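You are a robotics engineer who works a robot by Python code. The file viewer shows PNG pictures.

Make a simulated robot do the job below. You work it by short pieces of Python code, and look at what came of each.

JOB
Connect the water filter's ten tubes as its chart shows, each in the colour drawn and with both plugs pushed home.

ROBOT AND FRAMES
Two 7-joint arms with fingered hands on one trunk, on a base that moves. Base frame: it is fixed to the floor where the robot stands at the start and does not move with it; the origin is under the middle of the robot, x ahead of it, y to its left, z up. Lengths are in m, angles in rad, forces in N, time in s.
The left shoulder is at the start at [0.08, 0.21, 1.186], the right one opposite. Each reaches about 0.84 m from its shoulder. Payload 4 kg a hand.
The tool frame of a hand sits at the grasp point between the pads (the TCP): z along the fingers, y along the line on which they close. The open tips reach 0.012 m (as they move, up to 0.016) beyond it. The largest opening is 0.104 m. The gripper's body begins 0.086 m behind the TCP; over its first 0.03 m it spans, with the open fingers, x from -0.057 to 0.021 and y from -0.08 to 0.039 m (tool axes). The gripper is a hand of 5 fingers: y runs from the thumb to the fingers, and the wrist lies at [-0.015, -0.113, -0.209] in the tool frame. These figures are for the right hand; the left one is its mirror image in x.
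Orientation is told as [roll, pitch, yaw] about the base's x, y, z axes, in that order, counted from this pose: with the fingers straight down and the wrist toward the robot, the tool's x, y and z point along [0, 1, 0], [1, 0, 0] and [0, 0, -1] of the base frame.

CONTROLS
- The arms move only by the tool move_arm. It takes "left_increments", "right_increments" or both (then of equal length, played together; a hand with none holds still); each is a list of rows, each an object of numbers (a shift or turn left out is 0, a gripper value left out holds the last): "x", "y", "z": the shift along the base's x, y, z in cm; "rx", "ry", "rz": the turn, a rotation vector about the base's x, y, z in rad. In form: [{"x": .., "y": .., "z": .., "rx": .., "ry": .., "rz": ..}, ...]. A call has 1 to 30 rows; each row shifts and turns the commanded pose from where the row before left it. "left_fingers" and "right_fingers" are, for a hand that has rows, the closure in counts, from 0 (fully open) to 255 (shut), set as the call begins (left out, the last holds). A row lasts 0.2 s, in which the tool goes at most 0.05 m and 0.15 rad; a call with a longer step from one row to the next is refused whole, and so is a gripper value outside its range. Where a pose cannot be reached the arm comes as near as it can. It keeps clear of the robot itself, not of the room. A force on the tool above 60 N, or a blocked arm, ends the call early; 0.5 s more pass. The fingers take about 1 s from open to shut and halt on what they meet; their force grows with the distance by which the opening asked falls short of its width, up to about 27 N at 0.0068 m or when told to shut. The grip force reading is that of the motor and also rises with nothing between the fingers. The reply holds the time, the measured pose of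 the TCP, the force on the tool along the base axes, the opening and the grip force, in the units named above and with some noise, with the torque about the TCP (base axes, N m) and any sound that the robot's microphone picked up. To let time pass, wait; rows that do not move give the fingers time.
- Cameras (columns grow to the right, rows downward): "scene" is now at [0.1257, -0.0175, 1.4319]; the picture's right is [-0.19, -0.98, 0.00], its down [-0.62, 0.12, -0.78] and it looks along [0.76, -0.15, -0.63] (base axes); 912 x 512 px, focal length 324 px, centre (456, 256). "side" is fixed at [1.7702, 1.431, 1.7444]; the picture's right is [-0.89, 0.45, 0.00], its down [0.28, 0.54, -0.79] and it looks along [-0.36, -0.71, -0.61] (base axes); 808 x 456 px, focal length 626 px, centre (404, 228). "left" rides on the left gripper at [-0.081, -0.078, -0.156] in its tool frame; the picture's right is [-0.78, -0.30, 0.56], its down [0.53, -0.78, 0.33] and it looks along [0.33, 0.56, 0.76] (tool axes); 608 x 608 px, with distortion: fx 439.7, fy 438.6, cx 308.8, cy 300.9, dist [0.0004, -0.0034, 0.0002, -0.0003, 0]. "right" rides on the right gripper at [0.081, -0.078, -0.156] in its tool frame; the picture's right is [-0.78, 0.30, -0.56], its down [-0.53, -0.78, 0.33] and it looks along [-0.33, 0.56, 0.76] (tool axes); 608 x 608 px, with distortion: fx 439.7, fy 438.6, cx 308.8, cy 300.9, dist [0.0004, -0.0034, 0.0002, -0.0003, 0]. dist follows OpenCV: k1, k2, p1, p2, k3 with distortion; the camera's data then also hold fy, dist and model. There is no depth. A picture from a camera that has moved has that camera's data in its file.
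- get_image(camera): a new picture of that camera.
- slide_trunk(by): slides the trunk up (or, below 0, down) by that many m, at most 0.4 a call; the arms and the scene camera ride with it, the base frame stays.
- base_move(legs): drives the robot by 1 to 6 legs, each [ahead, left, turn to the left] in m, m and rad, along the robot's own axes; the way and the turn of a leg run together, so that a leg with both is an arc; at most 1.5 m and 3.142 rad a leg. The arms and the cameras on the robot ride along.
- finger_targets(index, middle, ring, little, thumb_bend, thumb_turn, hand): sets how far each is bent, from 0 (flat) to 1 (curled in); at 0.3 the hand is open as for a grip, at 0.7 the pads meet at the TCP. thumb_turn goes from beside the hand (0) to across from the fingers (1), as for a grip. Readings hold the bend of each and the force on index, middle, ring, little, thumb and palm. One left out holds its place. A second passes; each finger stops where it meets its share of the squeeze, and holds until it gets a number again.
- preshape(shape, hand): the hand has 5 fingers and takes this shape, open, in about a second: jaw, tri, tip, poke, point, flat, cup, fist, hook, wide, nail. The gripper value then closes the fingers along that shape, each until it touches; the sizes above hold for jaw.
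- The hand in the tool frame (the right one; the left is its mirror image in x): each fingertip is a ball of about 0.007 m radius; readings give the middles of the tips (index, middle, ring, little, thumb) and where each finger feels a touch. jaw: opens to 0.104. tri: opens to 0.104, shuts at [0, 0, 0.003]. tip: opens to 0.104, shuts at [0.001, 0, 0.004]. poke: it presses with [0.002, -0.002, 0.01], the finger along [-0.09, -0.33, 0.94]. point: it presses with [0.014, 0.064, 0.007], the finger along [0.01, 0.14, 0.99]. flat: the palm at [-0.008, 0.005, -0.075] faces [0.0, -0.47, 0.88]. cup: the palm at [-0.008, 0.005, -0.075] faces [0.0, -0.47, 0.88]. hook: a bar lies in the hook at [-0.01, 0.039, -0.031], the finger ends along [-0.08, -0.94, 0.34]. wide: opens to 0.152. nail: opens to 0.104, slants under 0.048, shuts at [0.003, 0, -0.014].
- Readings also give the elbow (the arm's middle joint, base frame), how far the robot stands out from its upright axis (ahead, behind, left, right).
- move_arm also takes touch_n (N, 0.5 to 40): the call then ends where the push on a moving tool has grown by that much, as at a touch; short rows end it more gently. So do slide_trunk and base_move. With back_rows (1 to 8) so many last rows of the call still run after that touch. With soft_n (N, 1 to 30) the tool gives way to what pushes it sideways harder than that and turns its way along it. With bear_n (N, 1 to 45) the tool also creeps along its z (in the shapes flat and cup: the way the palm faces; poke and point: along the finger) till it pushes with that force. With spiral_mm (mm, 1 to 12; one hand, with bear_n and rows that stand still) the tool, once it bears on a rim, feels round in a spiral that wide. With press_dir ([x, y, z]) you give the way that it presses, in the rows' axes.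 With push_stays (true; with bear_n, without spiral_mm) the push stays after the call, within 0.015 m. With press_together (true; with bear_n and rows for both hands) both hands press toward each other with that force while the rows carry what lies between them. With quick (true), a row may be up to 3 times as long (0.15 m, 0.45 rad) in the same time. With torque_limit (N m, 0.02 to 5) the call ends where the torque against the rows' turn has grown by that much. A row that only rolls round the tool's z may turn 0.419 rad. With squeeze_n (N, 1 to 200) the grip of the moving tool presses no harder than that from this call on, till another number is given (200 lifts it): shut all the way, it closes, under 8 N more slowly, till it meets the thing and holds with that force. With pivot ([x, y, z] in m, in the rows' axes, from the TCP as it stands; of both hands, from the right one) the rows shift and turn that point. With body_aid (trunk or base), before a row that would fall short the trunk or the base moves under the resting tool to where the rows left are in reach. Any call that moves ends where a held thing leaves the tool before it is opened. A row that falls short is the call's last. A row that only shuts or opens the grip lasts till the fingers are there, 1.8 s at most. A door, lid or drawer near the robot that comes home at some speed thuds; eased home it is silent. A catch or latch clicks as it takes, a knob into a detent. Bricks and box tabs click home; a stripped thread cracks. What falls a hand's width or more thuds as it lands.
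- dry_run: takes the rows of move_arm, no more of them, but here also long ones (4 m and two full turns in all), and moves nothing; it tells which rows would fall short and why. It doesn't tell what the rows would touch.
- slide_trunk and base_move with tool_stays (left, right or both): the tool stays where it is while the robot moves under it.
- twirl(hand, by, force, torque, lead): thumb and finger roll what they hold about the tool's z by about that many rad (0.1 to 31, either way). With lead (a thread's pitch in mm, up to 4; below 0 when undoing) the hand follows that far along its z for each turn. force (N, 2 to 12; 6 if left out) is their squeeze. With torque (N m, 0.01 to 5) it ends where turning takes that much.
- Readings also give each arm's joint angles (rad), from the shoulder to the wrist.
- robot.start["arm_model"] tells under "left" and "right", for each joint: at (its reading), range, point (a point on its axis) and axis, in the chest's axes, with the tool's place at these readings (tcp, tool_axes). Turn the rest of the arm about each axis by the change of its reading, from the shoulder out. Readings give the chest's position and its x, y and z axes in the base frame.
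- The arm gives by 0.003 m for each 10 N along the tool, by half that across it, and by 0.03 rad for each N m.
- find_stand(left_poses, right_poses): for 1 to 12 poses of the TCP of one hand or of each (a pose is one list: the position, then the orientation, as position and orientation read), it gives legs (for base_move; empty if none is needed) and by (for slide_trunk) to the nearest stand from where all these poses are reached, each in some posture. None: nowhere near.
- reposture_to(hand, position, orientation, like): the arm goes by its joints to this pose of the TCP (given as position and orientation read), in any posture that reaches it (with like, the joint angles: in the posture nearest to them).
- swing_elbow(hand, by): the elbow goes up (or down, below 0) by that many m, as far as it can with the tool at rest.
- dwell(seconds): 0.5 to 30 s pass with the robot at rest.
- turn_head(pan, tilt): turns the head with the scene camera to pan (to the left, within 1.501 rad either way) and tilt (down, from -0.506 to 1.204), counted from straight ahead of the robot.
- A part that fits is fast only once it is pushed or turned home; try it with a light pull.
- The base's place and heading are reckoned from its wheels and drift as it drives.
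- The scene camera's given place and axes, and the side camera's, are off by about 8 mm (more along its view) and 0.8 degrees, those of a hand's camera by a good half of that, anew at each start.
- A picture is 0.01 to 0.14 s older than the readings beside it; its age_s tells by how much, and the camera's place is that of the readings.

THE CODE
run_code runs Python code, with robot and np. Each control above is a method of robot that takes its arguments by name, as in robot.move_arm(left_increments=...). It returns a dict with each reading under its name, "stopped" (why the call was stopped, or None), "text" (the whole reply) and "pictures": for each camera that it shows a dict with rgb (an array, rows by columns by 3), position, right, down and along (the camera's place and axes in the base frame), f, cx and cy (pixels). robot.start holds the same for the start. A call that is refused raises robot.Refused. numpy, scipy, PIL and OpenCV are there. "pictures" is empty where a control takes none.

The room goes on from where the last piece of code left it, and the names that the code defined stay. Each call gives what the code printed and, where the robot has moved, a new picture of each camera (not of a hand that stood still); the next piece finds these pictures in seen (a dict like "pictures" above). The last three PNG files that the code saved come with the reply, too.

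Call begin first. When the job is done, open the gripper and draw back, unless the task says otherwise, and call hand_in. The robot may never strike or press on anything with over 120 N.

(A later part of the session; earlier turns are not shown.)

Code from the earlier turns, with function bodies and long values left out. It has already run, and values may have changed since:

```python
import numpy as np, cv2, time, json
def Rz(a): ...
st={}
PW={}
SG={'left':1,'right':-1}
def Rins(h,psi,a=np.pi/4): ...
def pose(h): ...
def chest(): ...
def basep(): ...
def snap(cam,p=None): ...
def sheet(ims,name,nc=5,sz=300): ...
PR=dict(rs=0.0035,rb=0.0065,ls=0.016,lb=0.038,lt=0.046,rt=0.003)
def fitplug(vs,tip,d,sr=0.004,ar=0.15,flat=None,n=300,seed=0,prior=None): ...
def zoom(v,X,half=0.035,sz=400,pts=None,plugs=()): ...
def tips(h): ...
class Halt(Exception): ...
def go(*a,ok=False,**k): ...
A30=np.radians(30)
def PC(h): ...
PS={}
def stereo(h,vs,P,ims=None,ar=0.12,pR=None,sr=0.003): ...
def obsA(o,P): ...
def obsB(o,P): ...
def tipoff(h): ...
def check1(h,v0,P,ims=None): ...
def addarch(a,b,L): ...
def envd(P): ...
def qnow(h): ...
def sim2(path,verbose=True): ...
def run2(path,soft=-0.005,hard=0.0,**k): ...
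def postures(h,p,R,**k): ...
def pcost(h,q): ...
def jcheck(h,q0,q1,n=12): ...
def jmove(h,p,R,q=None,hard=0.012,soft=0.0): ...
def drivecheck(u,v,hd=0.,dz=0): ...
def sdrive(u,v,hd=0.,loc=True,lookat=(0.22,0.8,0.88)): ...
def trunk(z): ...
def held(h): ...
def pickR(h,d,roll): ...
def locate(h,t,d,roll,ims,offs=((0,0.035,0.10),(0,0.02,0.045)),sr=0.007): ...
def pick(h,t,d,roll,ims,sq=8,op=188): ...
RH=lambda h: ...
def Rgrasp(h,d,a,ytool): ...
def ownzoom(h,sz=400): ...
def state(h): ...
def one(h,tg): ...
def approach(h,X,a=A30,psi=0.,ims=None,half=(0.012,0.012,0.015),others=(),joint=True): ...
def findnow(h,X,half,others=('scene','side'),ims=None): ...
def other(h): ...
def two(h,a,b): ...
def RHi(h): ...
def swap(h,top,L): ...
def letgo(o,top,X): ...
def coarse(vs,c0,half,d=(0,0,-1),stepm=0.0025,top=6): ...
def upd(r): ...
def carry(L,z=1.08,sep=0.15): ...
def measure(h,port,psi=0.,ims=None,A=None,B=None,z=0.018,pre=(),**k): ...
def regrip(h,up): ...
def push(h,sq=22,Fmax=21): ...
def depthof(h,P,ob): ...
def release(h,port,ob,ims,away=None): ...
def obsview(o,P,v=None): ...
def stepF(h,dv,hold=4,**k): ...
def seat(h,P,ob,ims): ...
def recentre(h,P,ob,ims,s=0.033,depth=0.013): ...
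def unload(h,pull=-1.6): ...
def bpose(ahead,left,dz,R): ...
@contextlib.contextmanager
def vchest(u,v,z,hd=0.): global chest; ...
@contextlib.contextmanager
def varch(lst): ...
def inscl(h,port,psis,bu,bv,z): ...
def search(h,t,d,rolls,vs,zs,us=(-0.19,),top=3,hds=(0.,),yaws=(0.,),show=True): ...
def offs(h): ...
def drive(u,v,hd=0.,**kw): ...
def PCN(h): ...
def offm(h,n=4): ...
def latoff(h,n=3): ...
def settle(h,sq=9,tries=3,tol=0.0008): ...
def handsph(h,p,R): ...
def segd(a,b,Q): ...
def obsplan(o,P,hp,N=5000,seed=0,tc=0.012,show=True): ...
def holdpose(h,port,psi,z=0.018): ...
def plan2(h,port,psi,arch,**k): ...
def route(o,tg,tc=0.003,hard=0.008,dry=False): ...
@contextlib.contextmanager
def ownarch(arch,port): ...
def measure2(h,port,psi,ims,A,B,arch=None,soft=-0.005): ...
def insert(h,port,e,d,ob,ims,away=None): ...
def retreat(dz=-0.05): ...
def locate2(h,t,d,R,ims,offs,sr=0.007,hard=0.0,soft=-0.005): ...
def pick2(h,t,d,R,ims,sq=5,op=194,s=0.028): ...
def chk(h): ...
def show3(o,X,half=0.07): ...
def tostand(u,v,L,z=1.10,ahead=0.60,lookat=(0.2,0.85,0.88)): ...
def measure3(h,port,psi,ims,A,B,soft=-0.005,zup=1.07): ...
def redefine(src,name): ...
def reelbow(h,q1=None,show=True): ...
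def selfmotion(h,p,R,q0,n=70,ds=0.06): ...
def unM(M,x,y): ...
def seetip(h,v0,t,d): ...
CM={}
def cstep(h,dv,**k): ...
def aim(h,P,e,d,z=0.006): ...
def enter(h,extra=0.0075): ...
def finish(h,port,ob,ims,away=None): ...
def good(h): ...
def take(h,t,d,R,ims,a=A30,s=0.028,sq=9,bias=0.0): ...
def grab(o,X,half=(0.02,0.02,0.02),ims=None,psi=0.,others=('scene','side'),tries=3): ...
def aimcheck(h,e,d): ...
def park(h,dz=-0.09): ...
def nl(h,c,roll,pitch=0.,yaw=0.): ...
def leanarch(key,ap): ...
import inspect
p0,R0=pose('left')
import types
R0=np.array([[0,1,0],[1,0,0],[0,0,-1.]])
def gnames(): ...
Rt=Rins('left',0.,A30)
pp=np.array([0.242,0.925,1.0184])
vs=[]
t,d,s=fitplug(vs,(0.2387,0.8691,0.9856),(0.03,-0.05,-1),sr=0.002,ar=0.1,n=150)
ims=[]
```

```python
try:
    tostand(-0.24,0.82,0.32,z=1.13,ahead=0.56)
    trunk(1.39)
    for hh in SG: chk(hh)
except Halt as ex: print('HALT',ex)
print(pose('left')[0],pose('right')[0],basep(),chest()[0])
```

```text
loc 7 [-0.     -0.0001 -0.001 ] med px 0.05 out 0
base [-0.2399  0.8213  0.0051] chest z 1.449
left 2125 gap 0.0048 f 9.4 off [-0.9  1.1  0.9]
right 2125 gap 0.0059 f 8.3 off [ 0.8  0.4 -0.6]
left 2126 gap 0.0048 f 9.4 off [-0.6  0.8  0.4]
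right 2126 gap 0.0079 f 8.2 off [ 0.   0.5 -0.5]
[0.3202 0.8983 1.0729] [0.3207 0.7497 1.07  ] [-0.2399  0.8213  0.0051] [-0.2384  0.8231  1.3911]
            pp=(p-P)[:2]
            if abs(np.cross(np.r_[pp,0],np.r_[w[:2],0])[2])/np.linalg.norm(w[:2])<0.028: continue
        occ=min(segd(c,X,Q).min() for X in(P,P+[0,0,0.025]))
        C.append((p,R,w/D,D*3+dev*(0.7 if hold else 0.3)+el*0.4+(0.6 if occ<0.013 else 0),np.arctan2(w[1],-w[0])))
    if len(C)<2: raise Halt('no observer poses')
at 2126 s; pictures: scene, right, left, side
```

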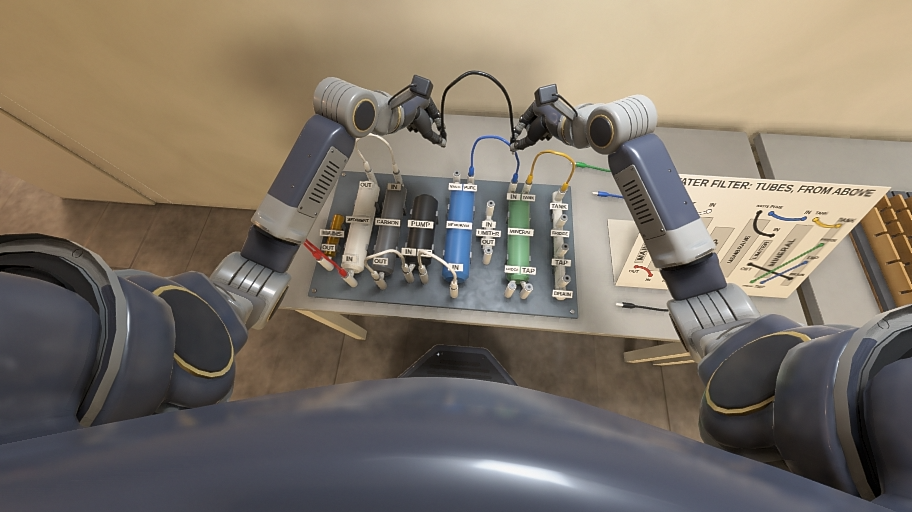

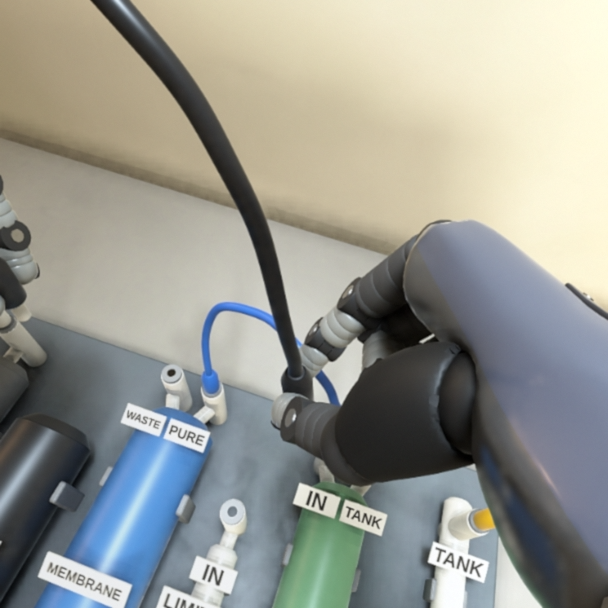

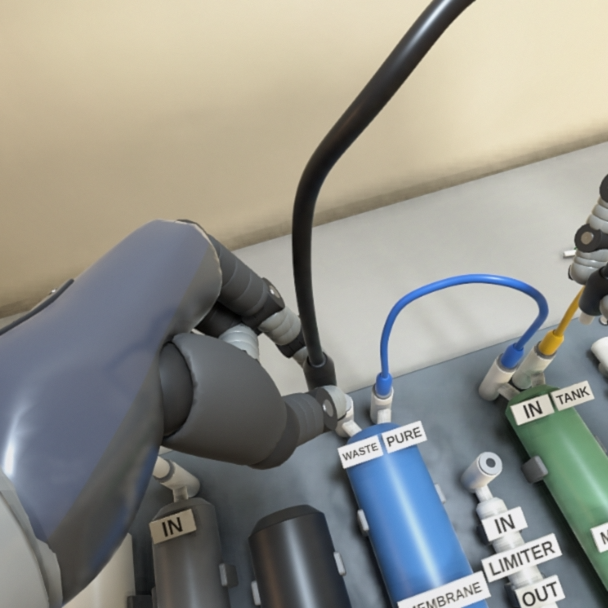

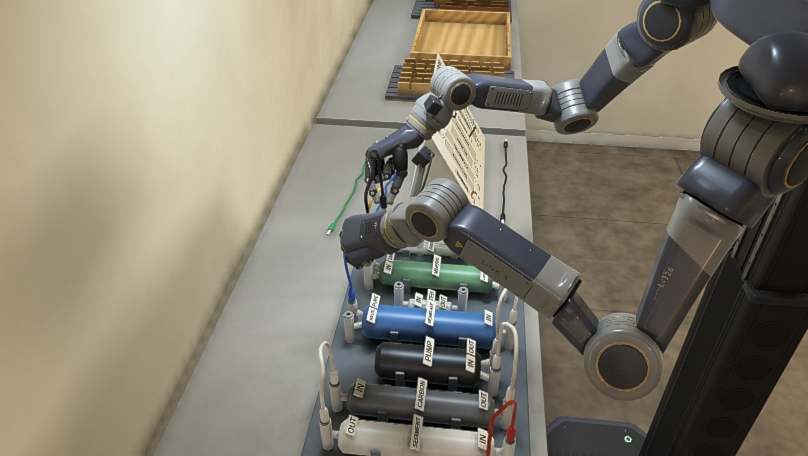

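```python
h,o='left','right';port='waste';psi=0.0;ims=[]
try:
    A,B=obsplan(o,PW[port],holdpose(h,port,psi))
    P,e,d,oa,ob=measure3(h,port,psi,ims,A,B)
    aimcheck(h,e,d)
    for hh in SG: chk(hh)
except Halt as ex: print('HALT',ex)
if ims: sheet(ims,'a.png',3,400)
```

```text
obs 248 angle 0.76 [(array([-0.086, -0.142,  0.053]), np.float64(1.46), np.float64(-0.83)), (array([-0.085, -0.035,  0.057]), np.float64(1.48), np.float64(-0.07))]
stereo tip-port [ 1.1 -2.3 21.4] kin [-0.2 -0.5 17.1] d [-0.037 -0.005 -0.999] 0.25
after straightening 0.0 [0.097 0.011 0.404 0.246 0.038] [ 0.34  0.61 -0.95  0.84  0.88 -0.46  0.25]
left 2133 gap 0.0046 f 9.4 off [-0.3  1.  -0.4]
right 2133 gap 0.0087 f 8.2 off [-0.   1.7 -0.5]
at 2134 s; pictures: scene, right, left, side, a.png
```

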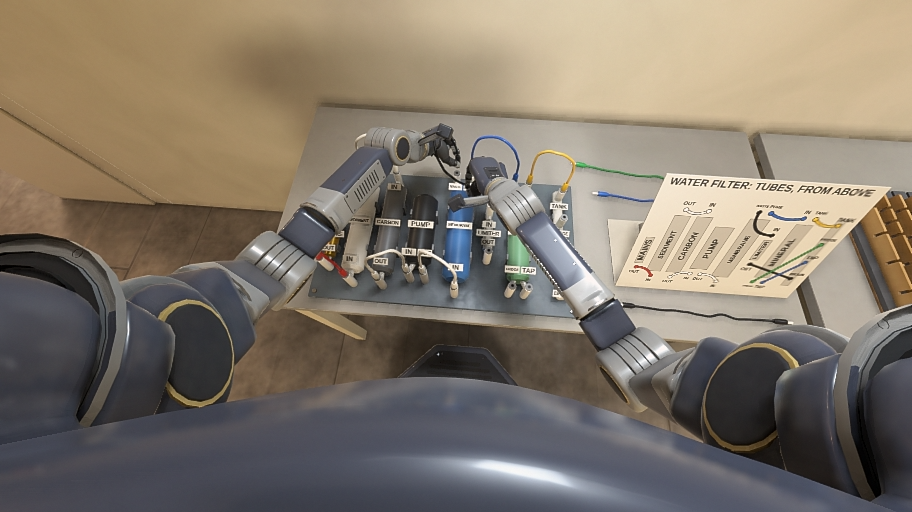

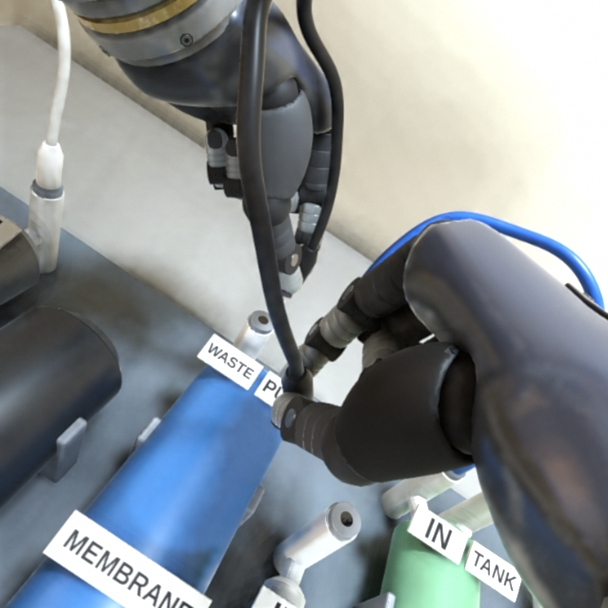

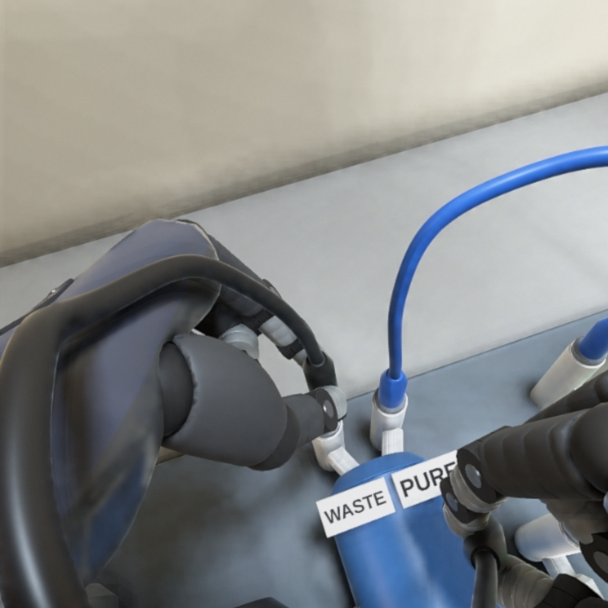

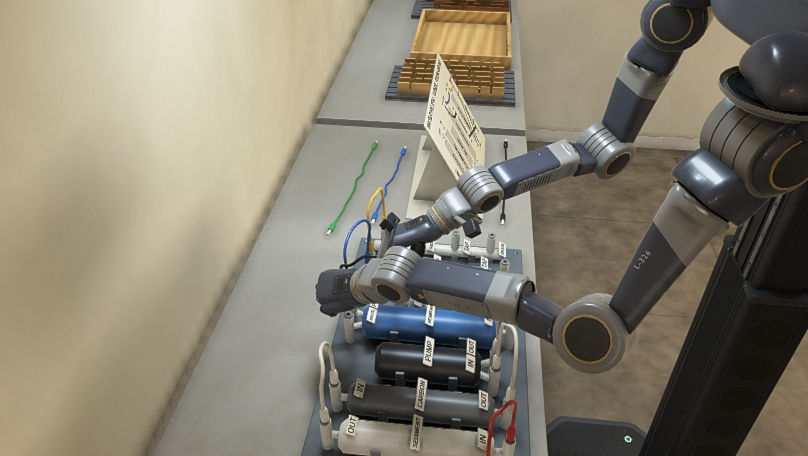

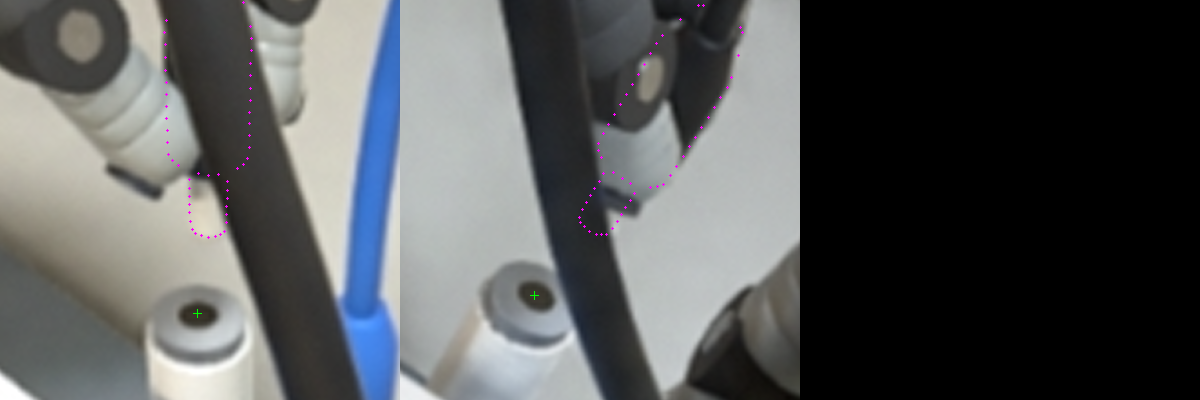

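```python
src=inspect.getsource(obsplan)
src=src.replace("def obsplan(o,P,hp,N=5000,seed=0,tc=0.012,show=True):","def obsplanw(o,P,hp,N=9000,seed=0,tc=0.012,show=True,umax=185,minsep=0.11):")
src=src.replace("or MASKD[o][int(v),int(u)]: ok=False","or MASKD[o][int(v),int(u)] or (hold and (u if o=='right' else 612-u)>umax): ok=False")
src=src.replace("sp<0.085","sp<minsep")
redefine(src,'obsplanw')
ims=[]
try:
    A,B=obsplanw(o,P,pose(h))
    route(o,A);oa=obsview(o,P);route(o,B);ob=obsview(o,P)
    e,d=stereo(h,[oa,ob],P,ims,ar=0.25,sr=0.004)
    aimcheck(h,e,d)
    for hh in SG: chk(hh)
except Halt as ex: print('HALT',ex)
if ims: sheet(ims,'a.png',3,400)
```

```text
obs 222 angle 0.74 [(array([ 0.017, -0.147,  0.096]), np.float64(1.62), np.float64(-1.2)), (array([-0.083, -0.097,  0.055]), np.float64(1.44), np.float64(-0.46))]
stereo tip-port [ 2.5 -0.8 19.1] kin [-0.6  0.2 17.3] d [ 0.045  0.027 -0.999] 0.37
after straightening 0.0 [0.097 0.011 0.41  0.244 0.04 ] [ 0.31  0.65 -0.93  0.8   0.97 -0.54  0.23]
left 2146 gap 0.0054 f 9.1 off [-0.7  0.2 -0.1]
right 2146 gap 0.0084 f 8.0 off [-0.8  0.7 -0.5]
at 2146 s; pictures: scene, right, side, a.png
```

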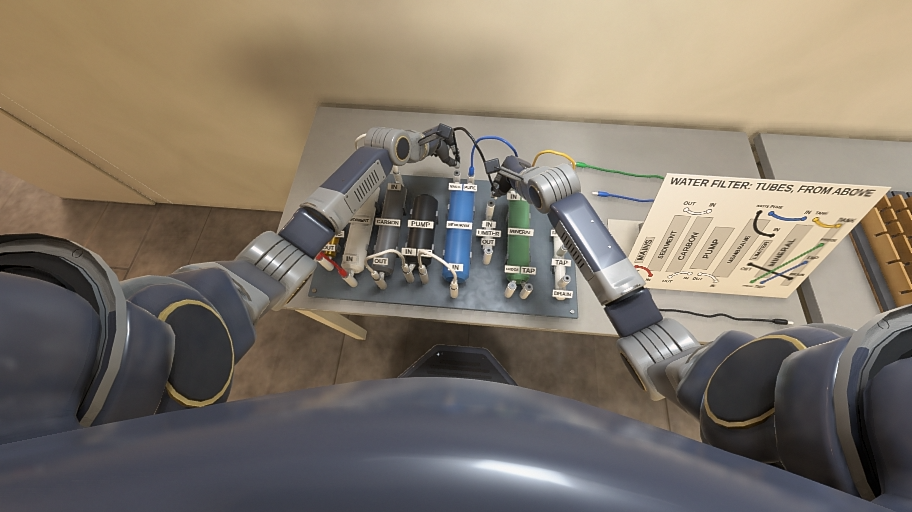

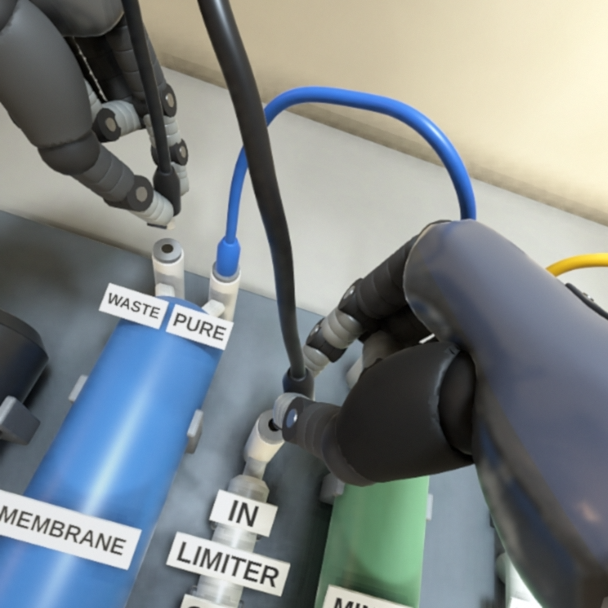

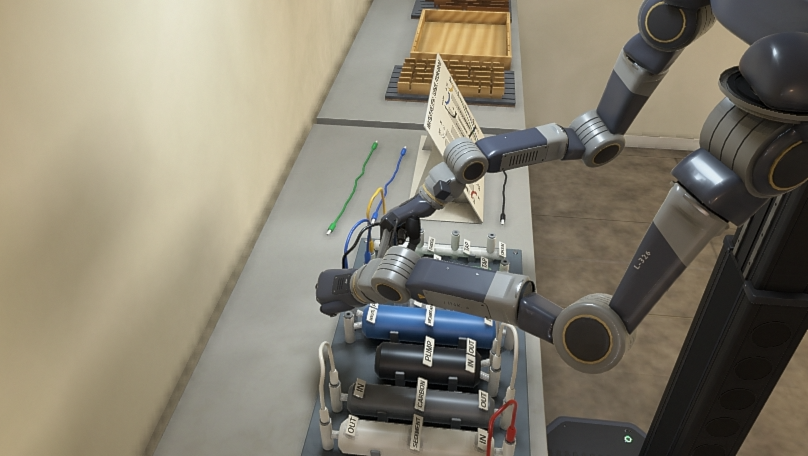

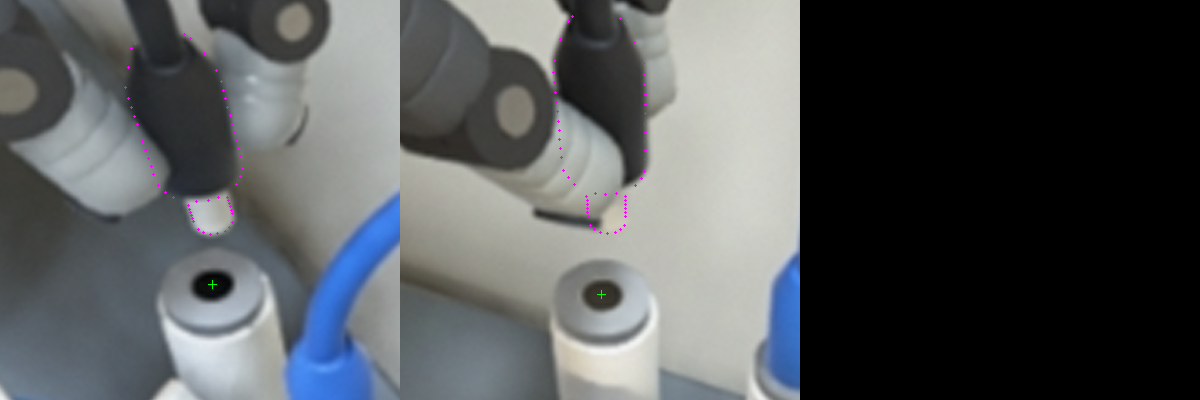

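```python
ims=[]
try:
    insert(h,port,e,d,ob,ims)
    chk(o)
except Halt as ex: print('HALT',ex)
if ims: sheet(ims,'a.png',4,300)
print(pose('left')[0])
```

```text
check side/up [ 0.25 -0.5 ]
 enter [(np.float64(4.5), -0.2), (np.float64(3.0), -0.4), (np.float64(1.5), -0.3), (np.float64(0.0), -0.5), (np.float64(-1.5), -0.1), (np.float64(-3.0), 1.1), (np.float64(-4.5), 3.5), (np.float64(-6.0), 4.8), (np.float64(-7.5), 7.2)] onset -2.4
HALT on the rim
[0.3748 0.8758 0.9185]
at 2159 s; pictures: scene, left, side, a.png
```

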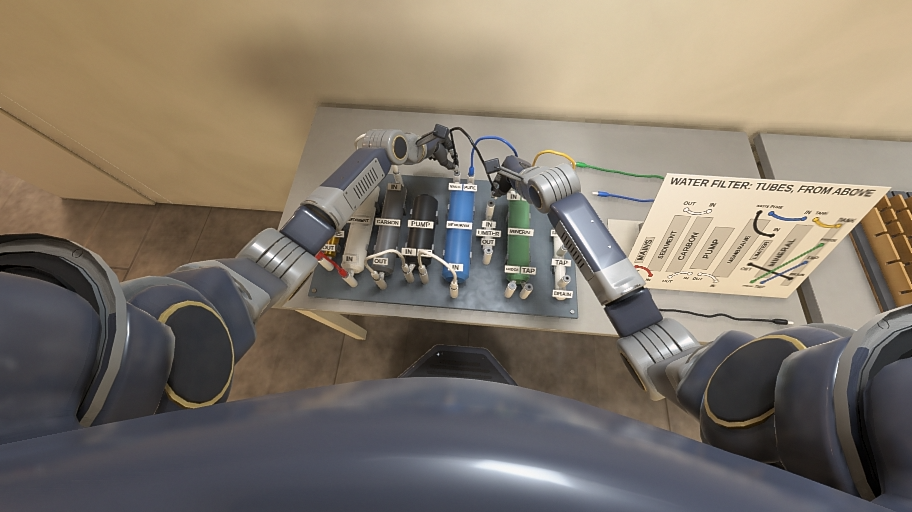

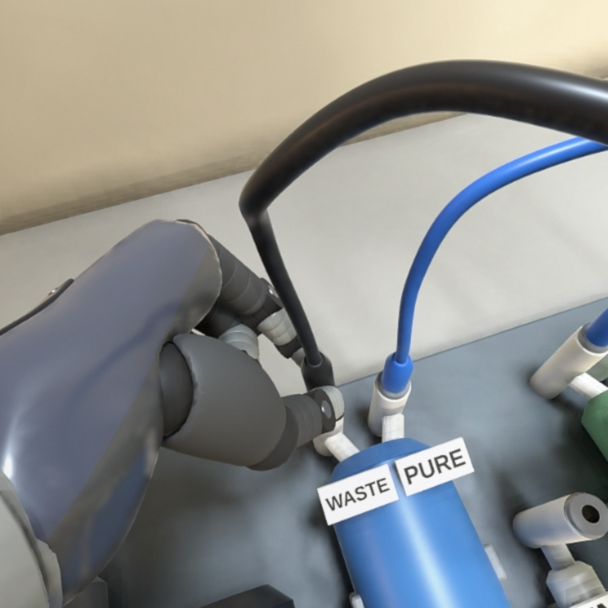

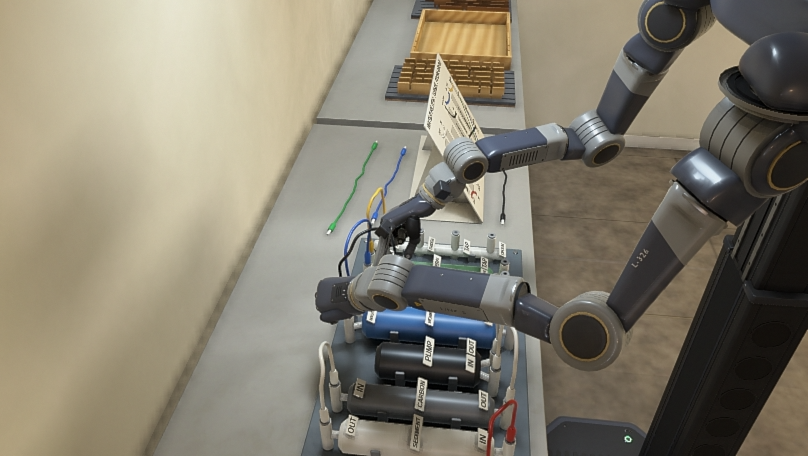

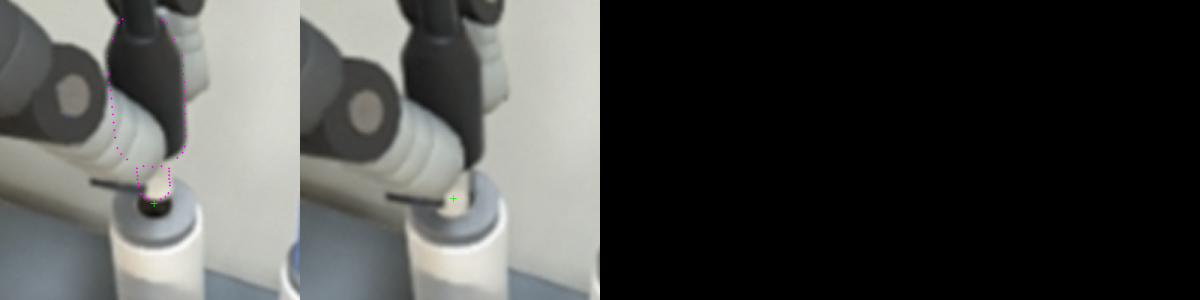

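```python
ims=[]
try:
    chk(h)
    ob1=obsview(o,P);route(o,A);oa=obsview(o,P)
    e,d=stereo(h,[ob1,oa],P,ims,ar=0.15,sr=0.004)
    print(CM[h])
except Halt as ex: print('HALT',ex)
ims+=[zoom(v,P+[0,0,0.008],half=0.016,pts=[P]) for v in (ob1,oa)]
if ims: sheet(ims,'a.png',2,500)
```

```text
left 2159 gap 0.0058 f 10.1 off [-0.1  0.1  0.2]
stereo tip-port [-0.6  1.5  7.1] kin [-2.4  2.1  4.8] d [-0.046 -0.017 -0.999] 0.38
[ 0.0001 -0.0002  0.006 ]
at 2165 s; pictures: scene, right, side, a.png
```

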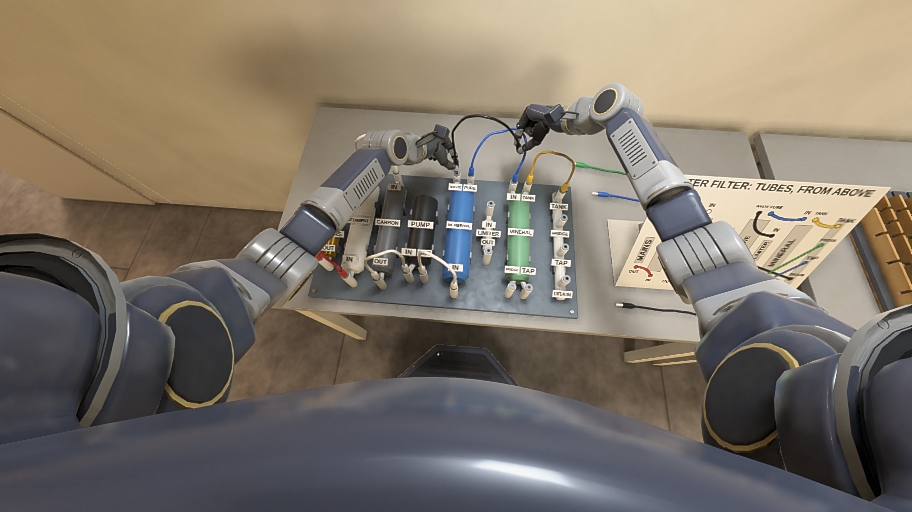

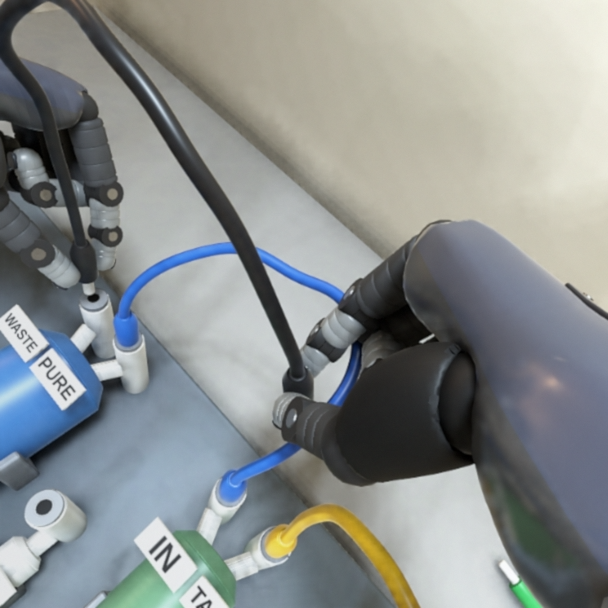

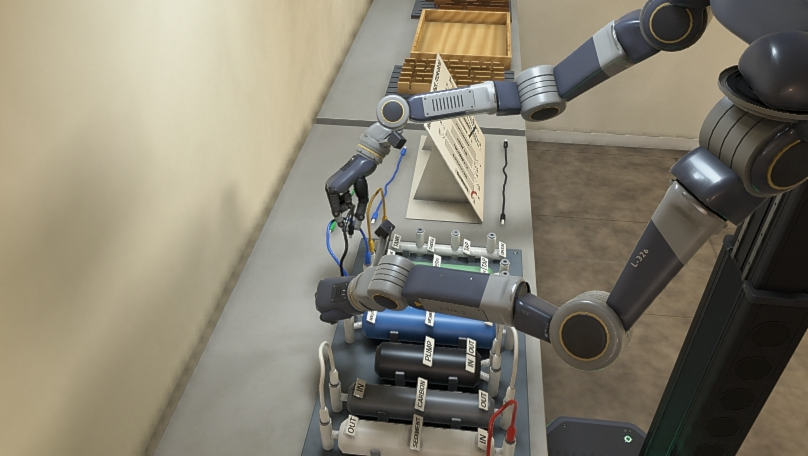

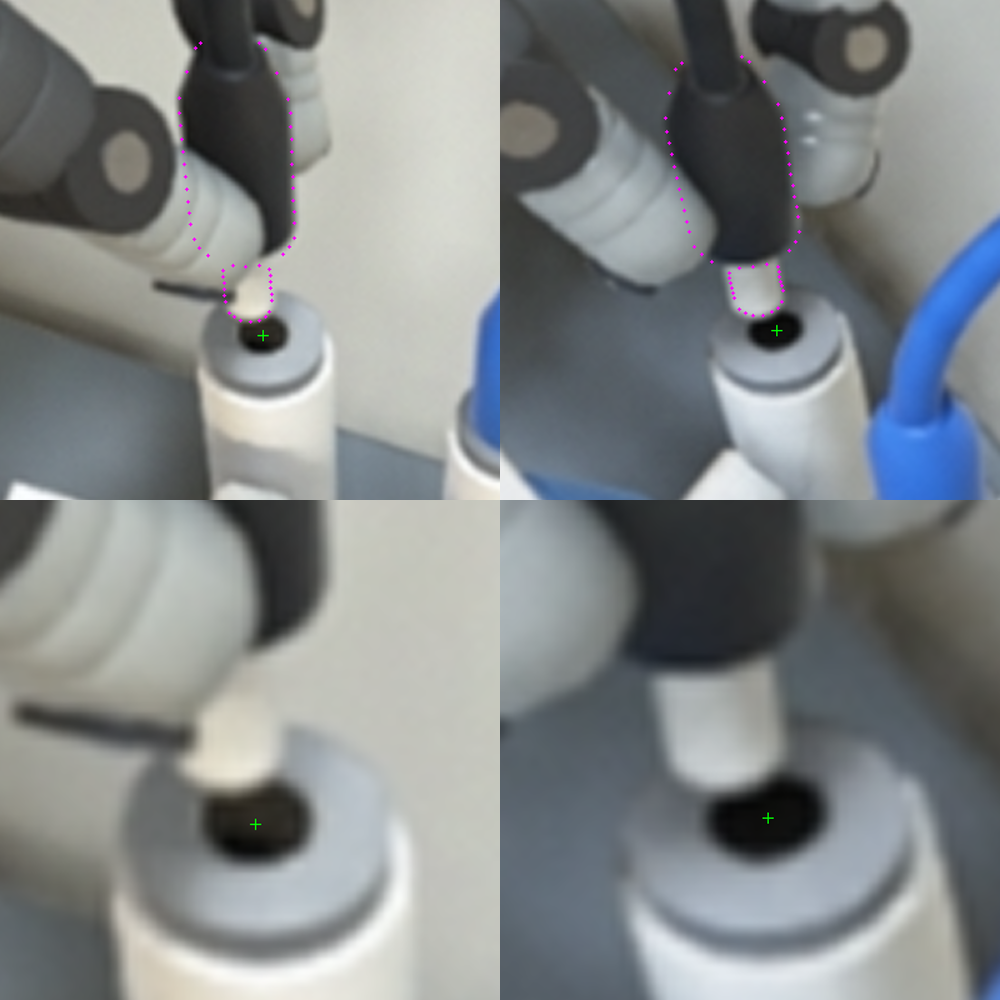

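```python
ims=[]
try:
    pr_,Rr_=pose(o)
    go(right=(pr_+[-0.05,0,0.0],Rr_),ds=0.015,quiet=True)
    route(o,B);ob=obsview(o,P)
    e,d=stereo(h,[ob,oa],P,ims,ar=0.15,sr=0.003)
    insert(h,port,e,d,ob,ims)
    chk(o)
except Halt as ex: print('HALT',ex)
if ims: sheet(ims,'a.png',4,300)
print(pose('left')[0])
```

```text
stereo tip-port [-0.7  1.3  6.7] kin [-2.4  2.1  4.6] d [-0.05  -0.031 -0.998] 0.37
 check side/up [ 0.25 -0.5 ]
 enter [(np.float64(4.5), -0.4), (np.float64(3.0), -0.2), (np.float64(1.5), -0.1), (np.float64(0.0), -0.4), (np.float64(-1.5), -0.1), (np.float64(-3.0), 1.2), (np.float64(-4.5), 3.3), (np.float64(-6.0), 4.1), (np.float64(-7.5), 6.3)] onset -2.6
HALT on the rim
[0.3734 0.8709 0.9187]
at 2181 s; pictures: scene, right, left, side, a.png
```

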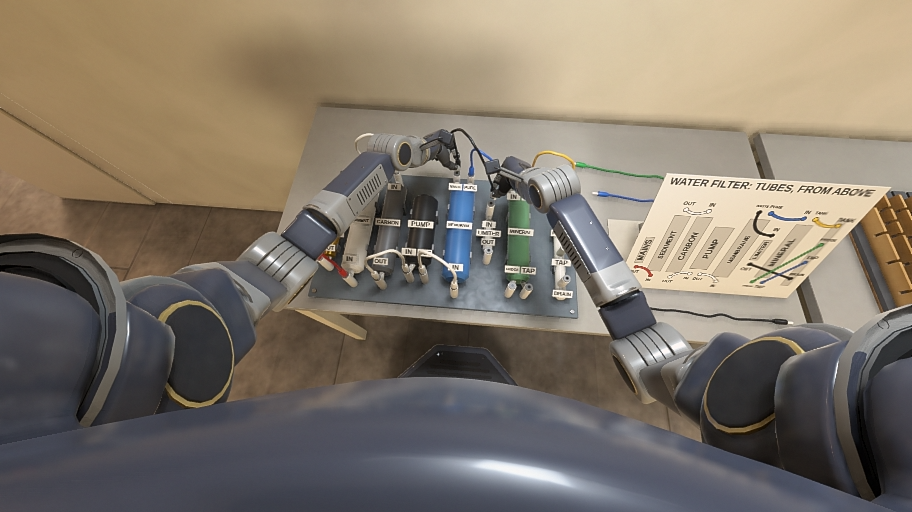

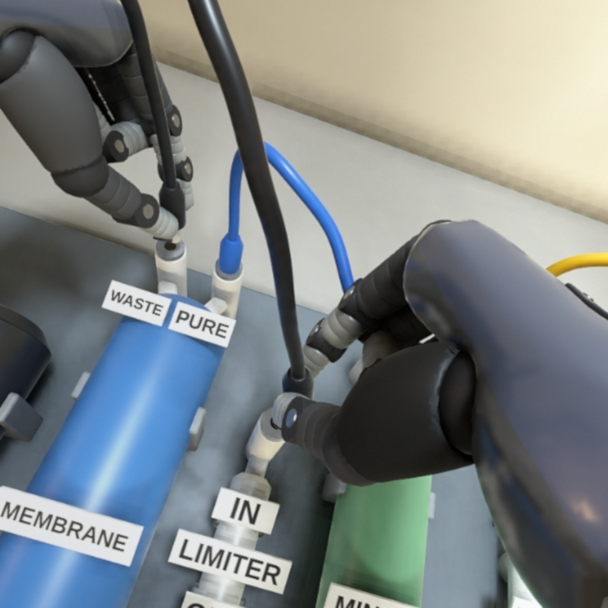

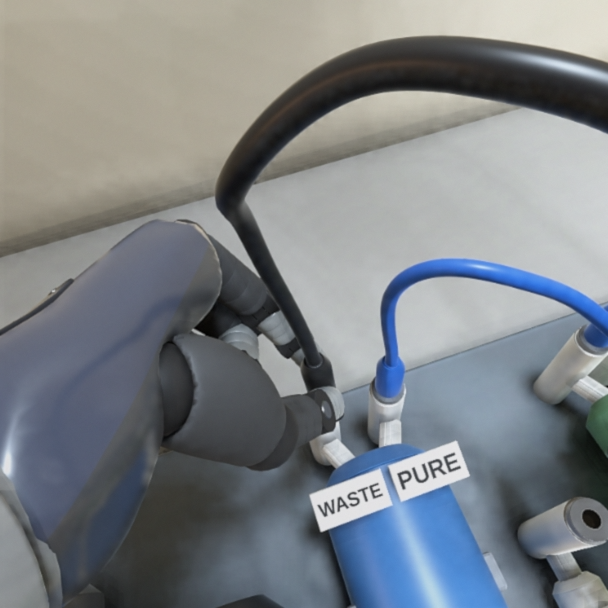

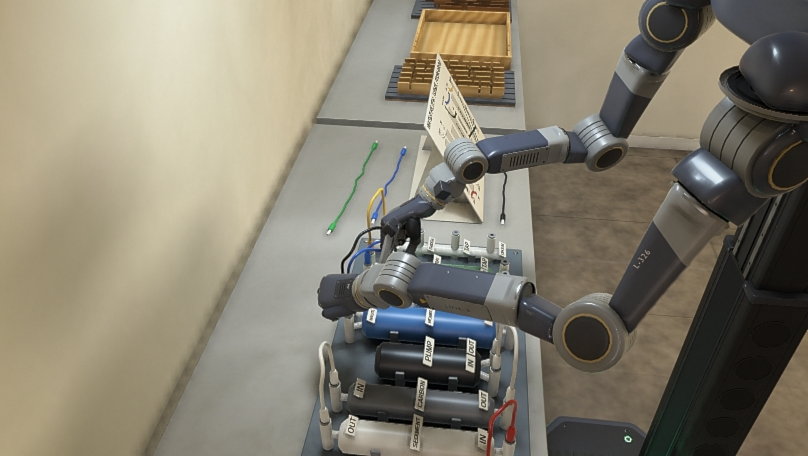

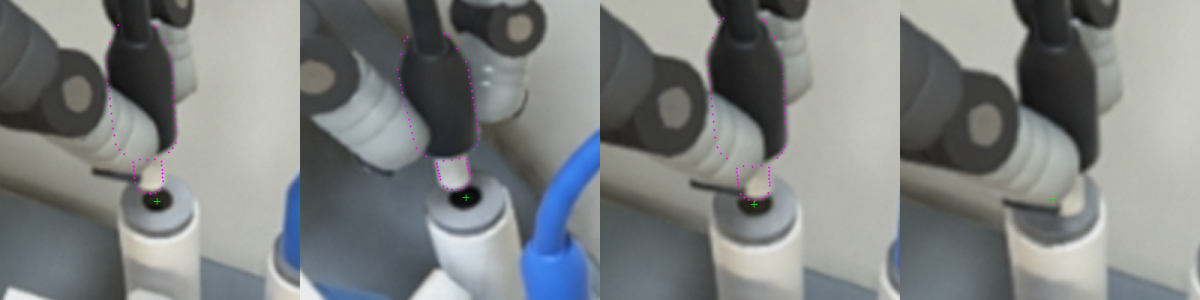

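```python
print(PS,PR)
chk('right');chk('left');print(st['right_finger forces'],st['right_wrist_force'],st.get('right_touch'))
vs=[snap(c) for c in('right','left','scene','side')]
Xb=(PW['pure']+PW['min_in'])/2+[-0.02,0,0.06]
sheet([zoom(v,Xb,half=0.1) for v in vs],'a.png',2,600)
print(PW['pure'],PW['min_in'],pose('right')[0],tips('right'))
```

```text
{'left': array([0.0009, 0.0011, 0.    ]), 'scene': array([ 0.0005, -0.0004,  0.    ])} {'rs': 0.0031, 'rb': 0.0067, 'ls': 0.016, 'lb': 0.0385, 'lt': 0.0475, 'rt': 0.003}
right 2181 gap 0.0084 f 8.2 off [-0.2  0.6 -0.2]
left 2181 gap 0.0058 f 10.1 off [ 0.8  0.5 -0.2]
[8.2, 0.0, 0.0, 0.0, 8.1, 0.1] [-0.1, 0.9, 0.0] [[0.0, 0.0067, 0.0035], None, None, None, [0.0005, -0.0047, 0.0033]]
[0.3759 0.8334 0.8832] [0.3648 0.7191 0.8832] [0.2908 0.776  0.938 ] [[0.3025 0.7776 0.9343]
 [0.288  0.7459 0.99  ]
 [0.2846 0.7279 0.9894]
 [0.2818 0.7147 0.9896]
 [0.2801 0.7779 0.9353]]
at 2181 s; pictures: a.png
```

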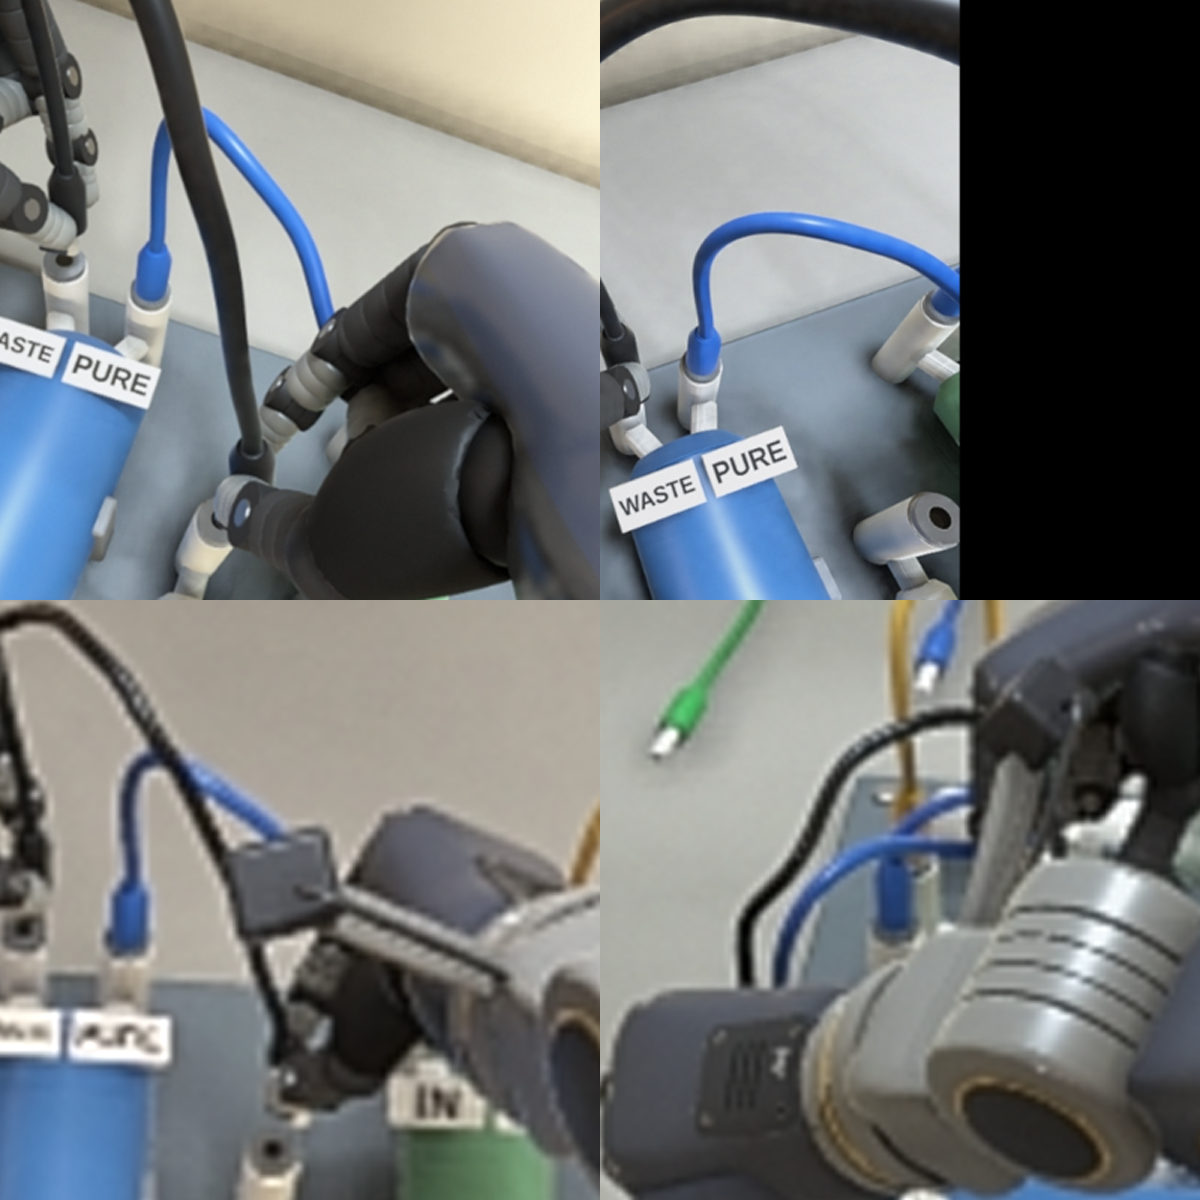

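```python
pl_,Rl_=pose('left');HP_waste=(pl_.copy(),Rl_.copy())
try:
    run2([one('left',(pl_+[0,0,0.03],Rl_)),one('left',(pl_+[-0.005,0.01,0.035],Rz(-0.65)@Rl_))],ds=0.015,hold=2,quiet=True)
except Halt as ex: print('HALT',ex)
v=snap('left')
sheet([zoom(v,np.array([0.31,0.75,0.96]),half=0.08)],'a.png',1,800)
```

```text
at 2184 s; pictures: scene, left, side, a.png
```

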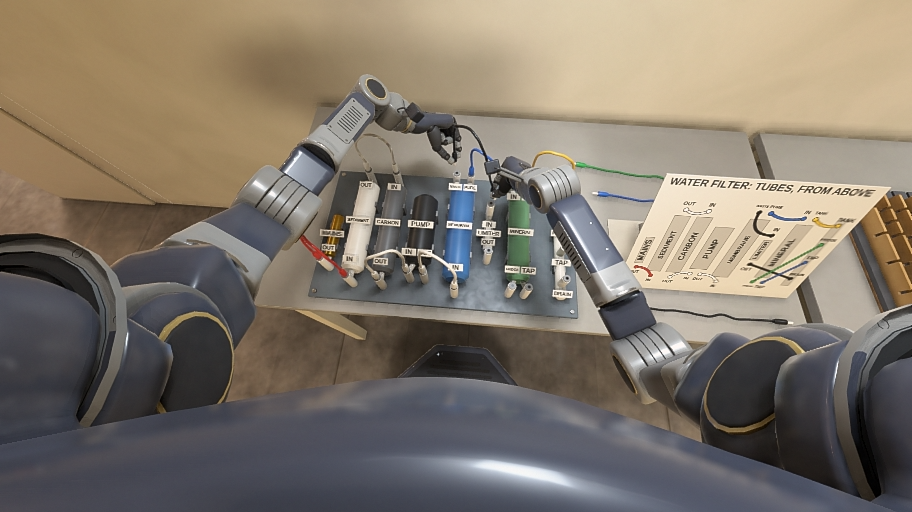

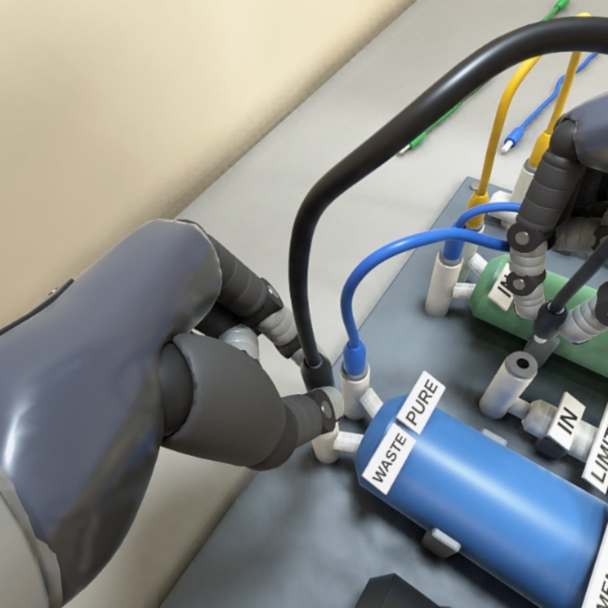

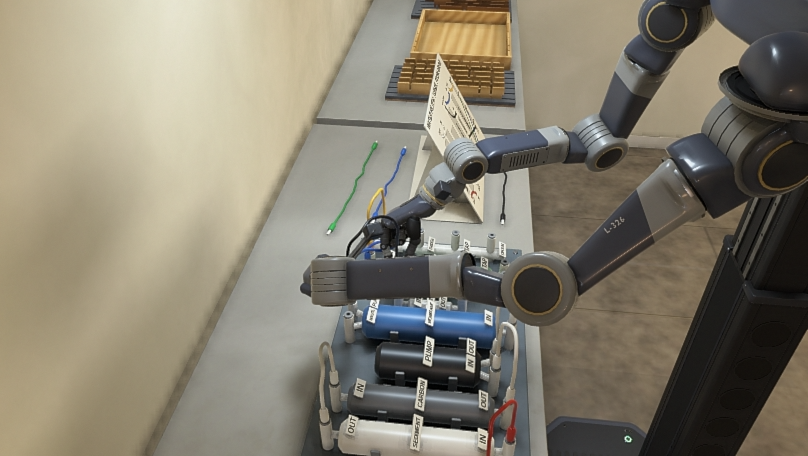

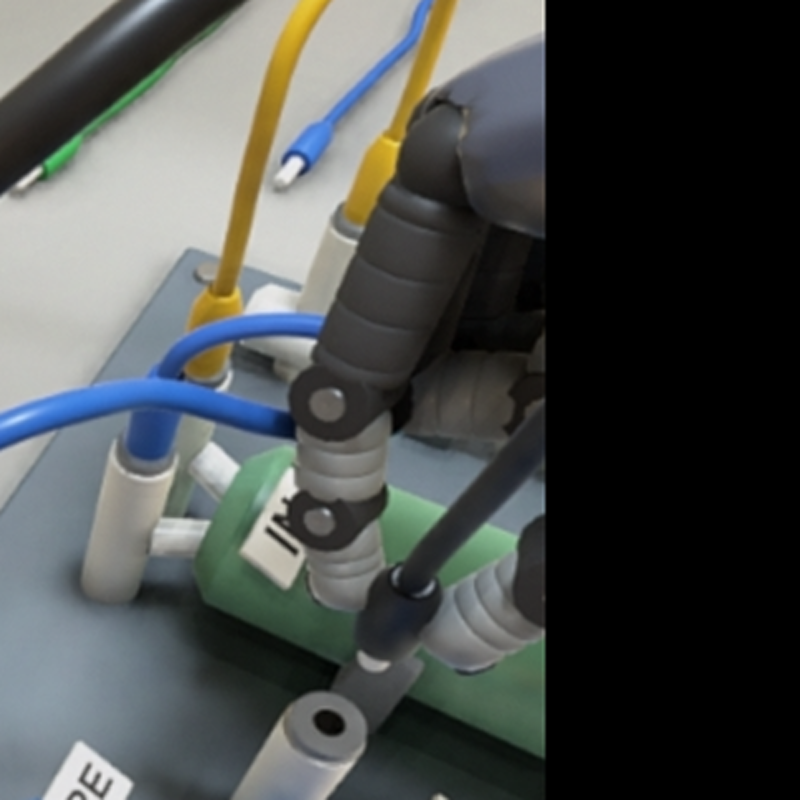

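```python
pr_,Rr_=pose('right');ims=[]
for dz in (0.025,0.05,0.075):
    go(right=(pr_+[0.0,0.005,dz],Rr_),ds=0.01,hold=2,quiet=True)
    print(st['right_wrist_force'],st['right_finger forces'])
    ims.append(zoom(snap('left'),np.array([0.34,0.76,0.97]),half=0.09))
sheet(ims,'a.png',3,400)
```

```text
[-0.5, 0.1, 0.1] [8.0, 0.1, 0.1, 0.0, 8.0, 0.1]
[-0.1, 0.3, 0.7] [8.0, 0.1, 0.0, 0.1, 8.1, 0.0]
[0.2, -0.3, -0.2] [8.0, 0.0, 0.1, 0.1, 8.1, 0.0]
at 2188 s; pictures: scene, right, side, a.png
```

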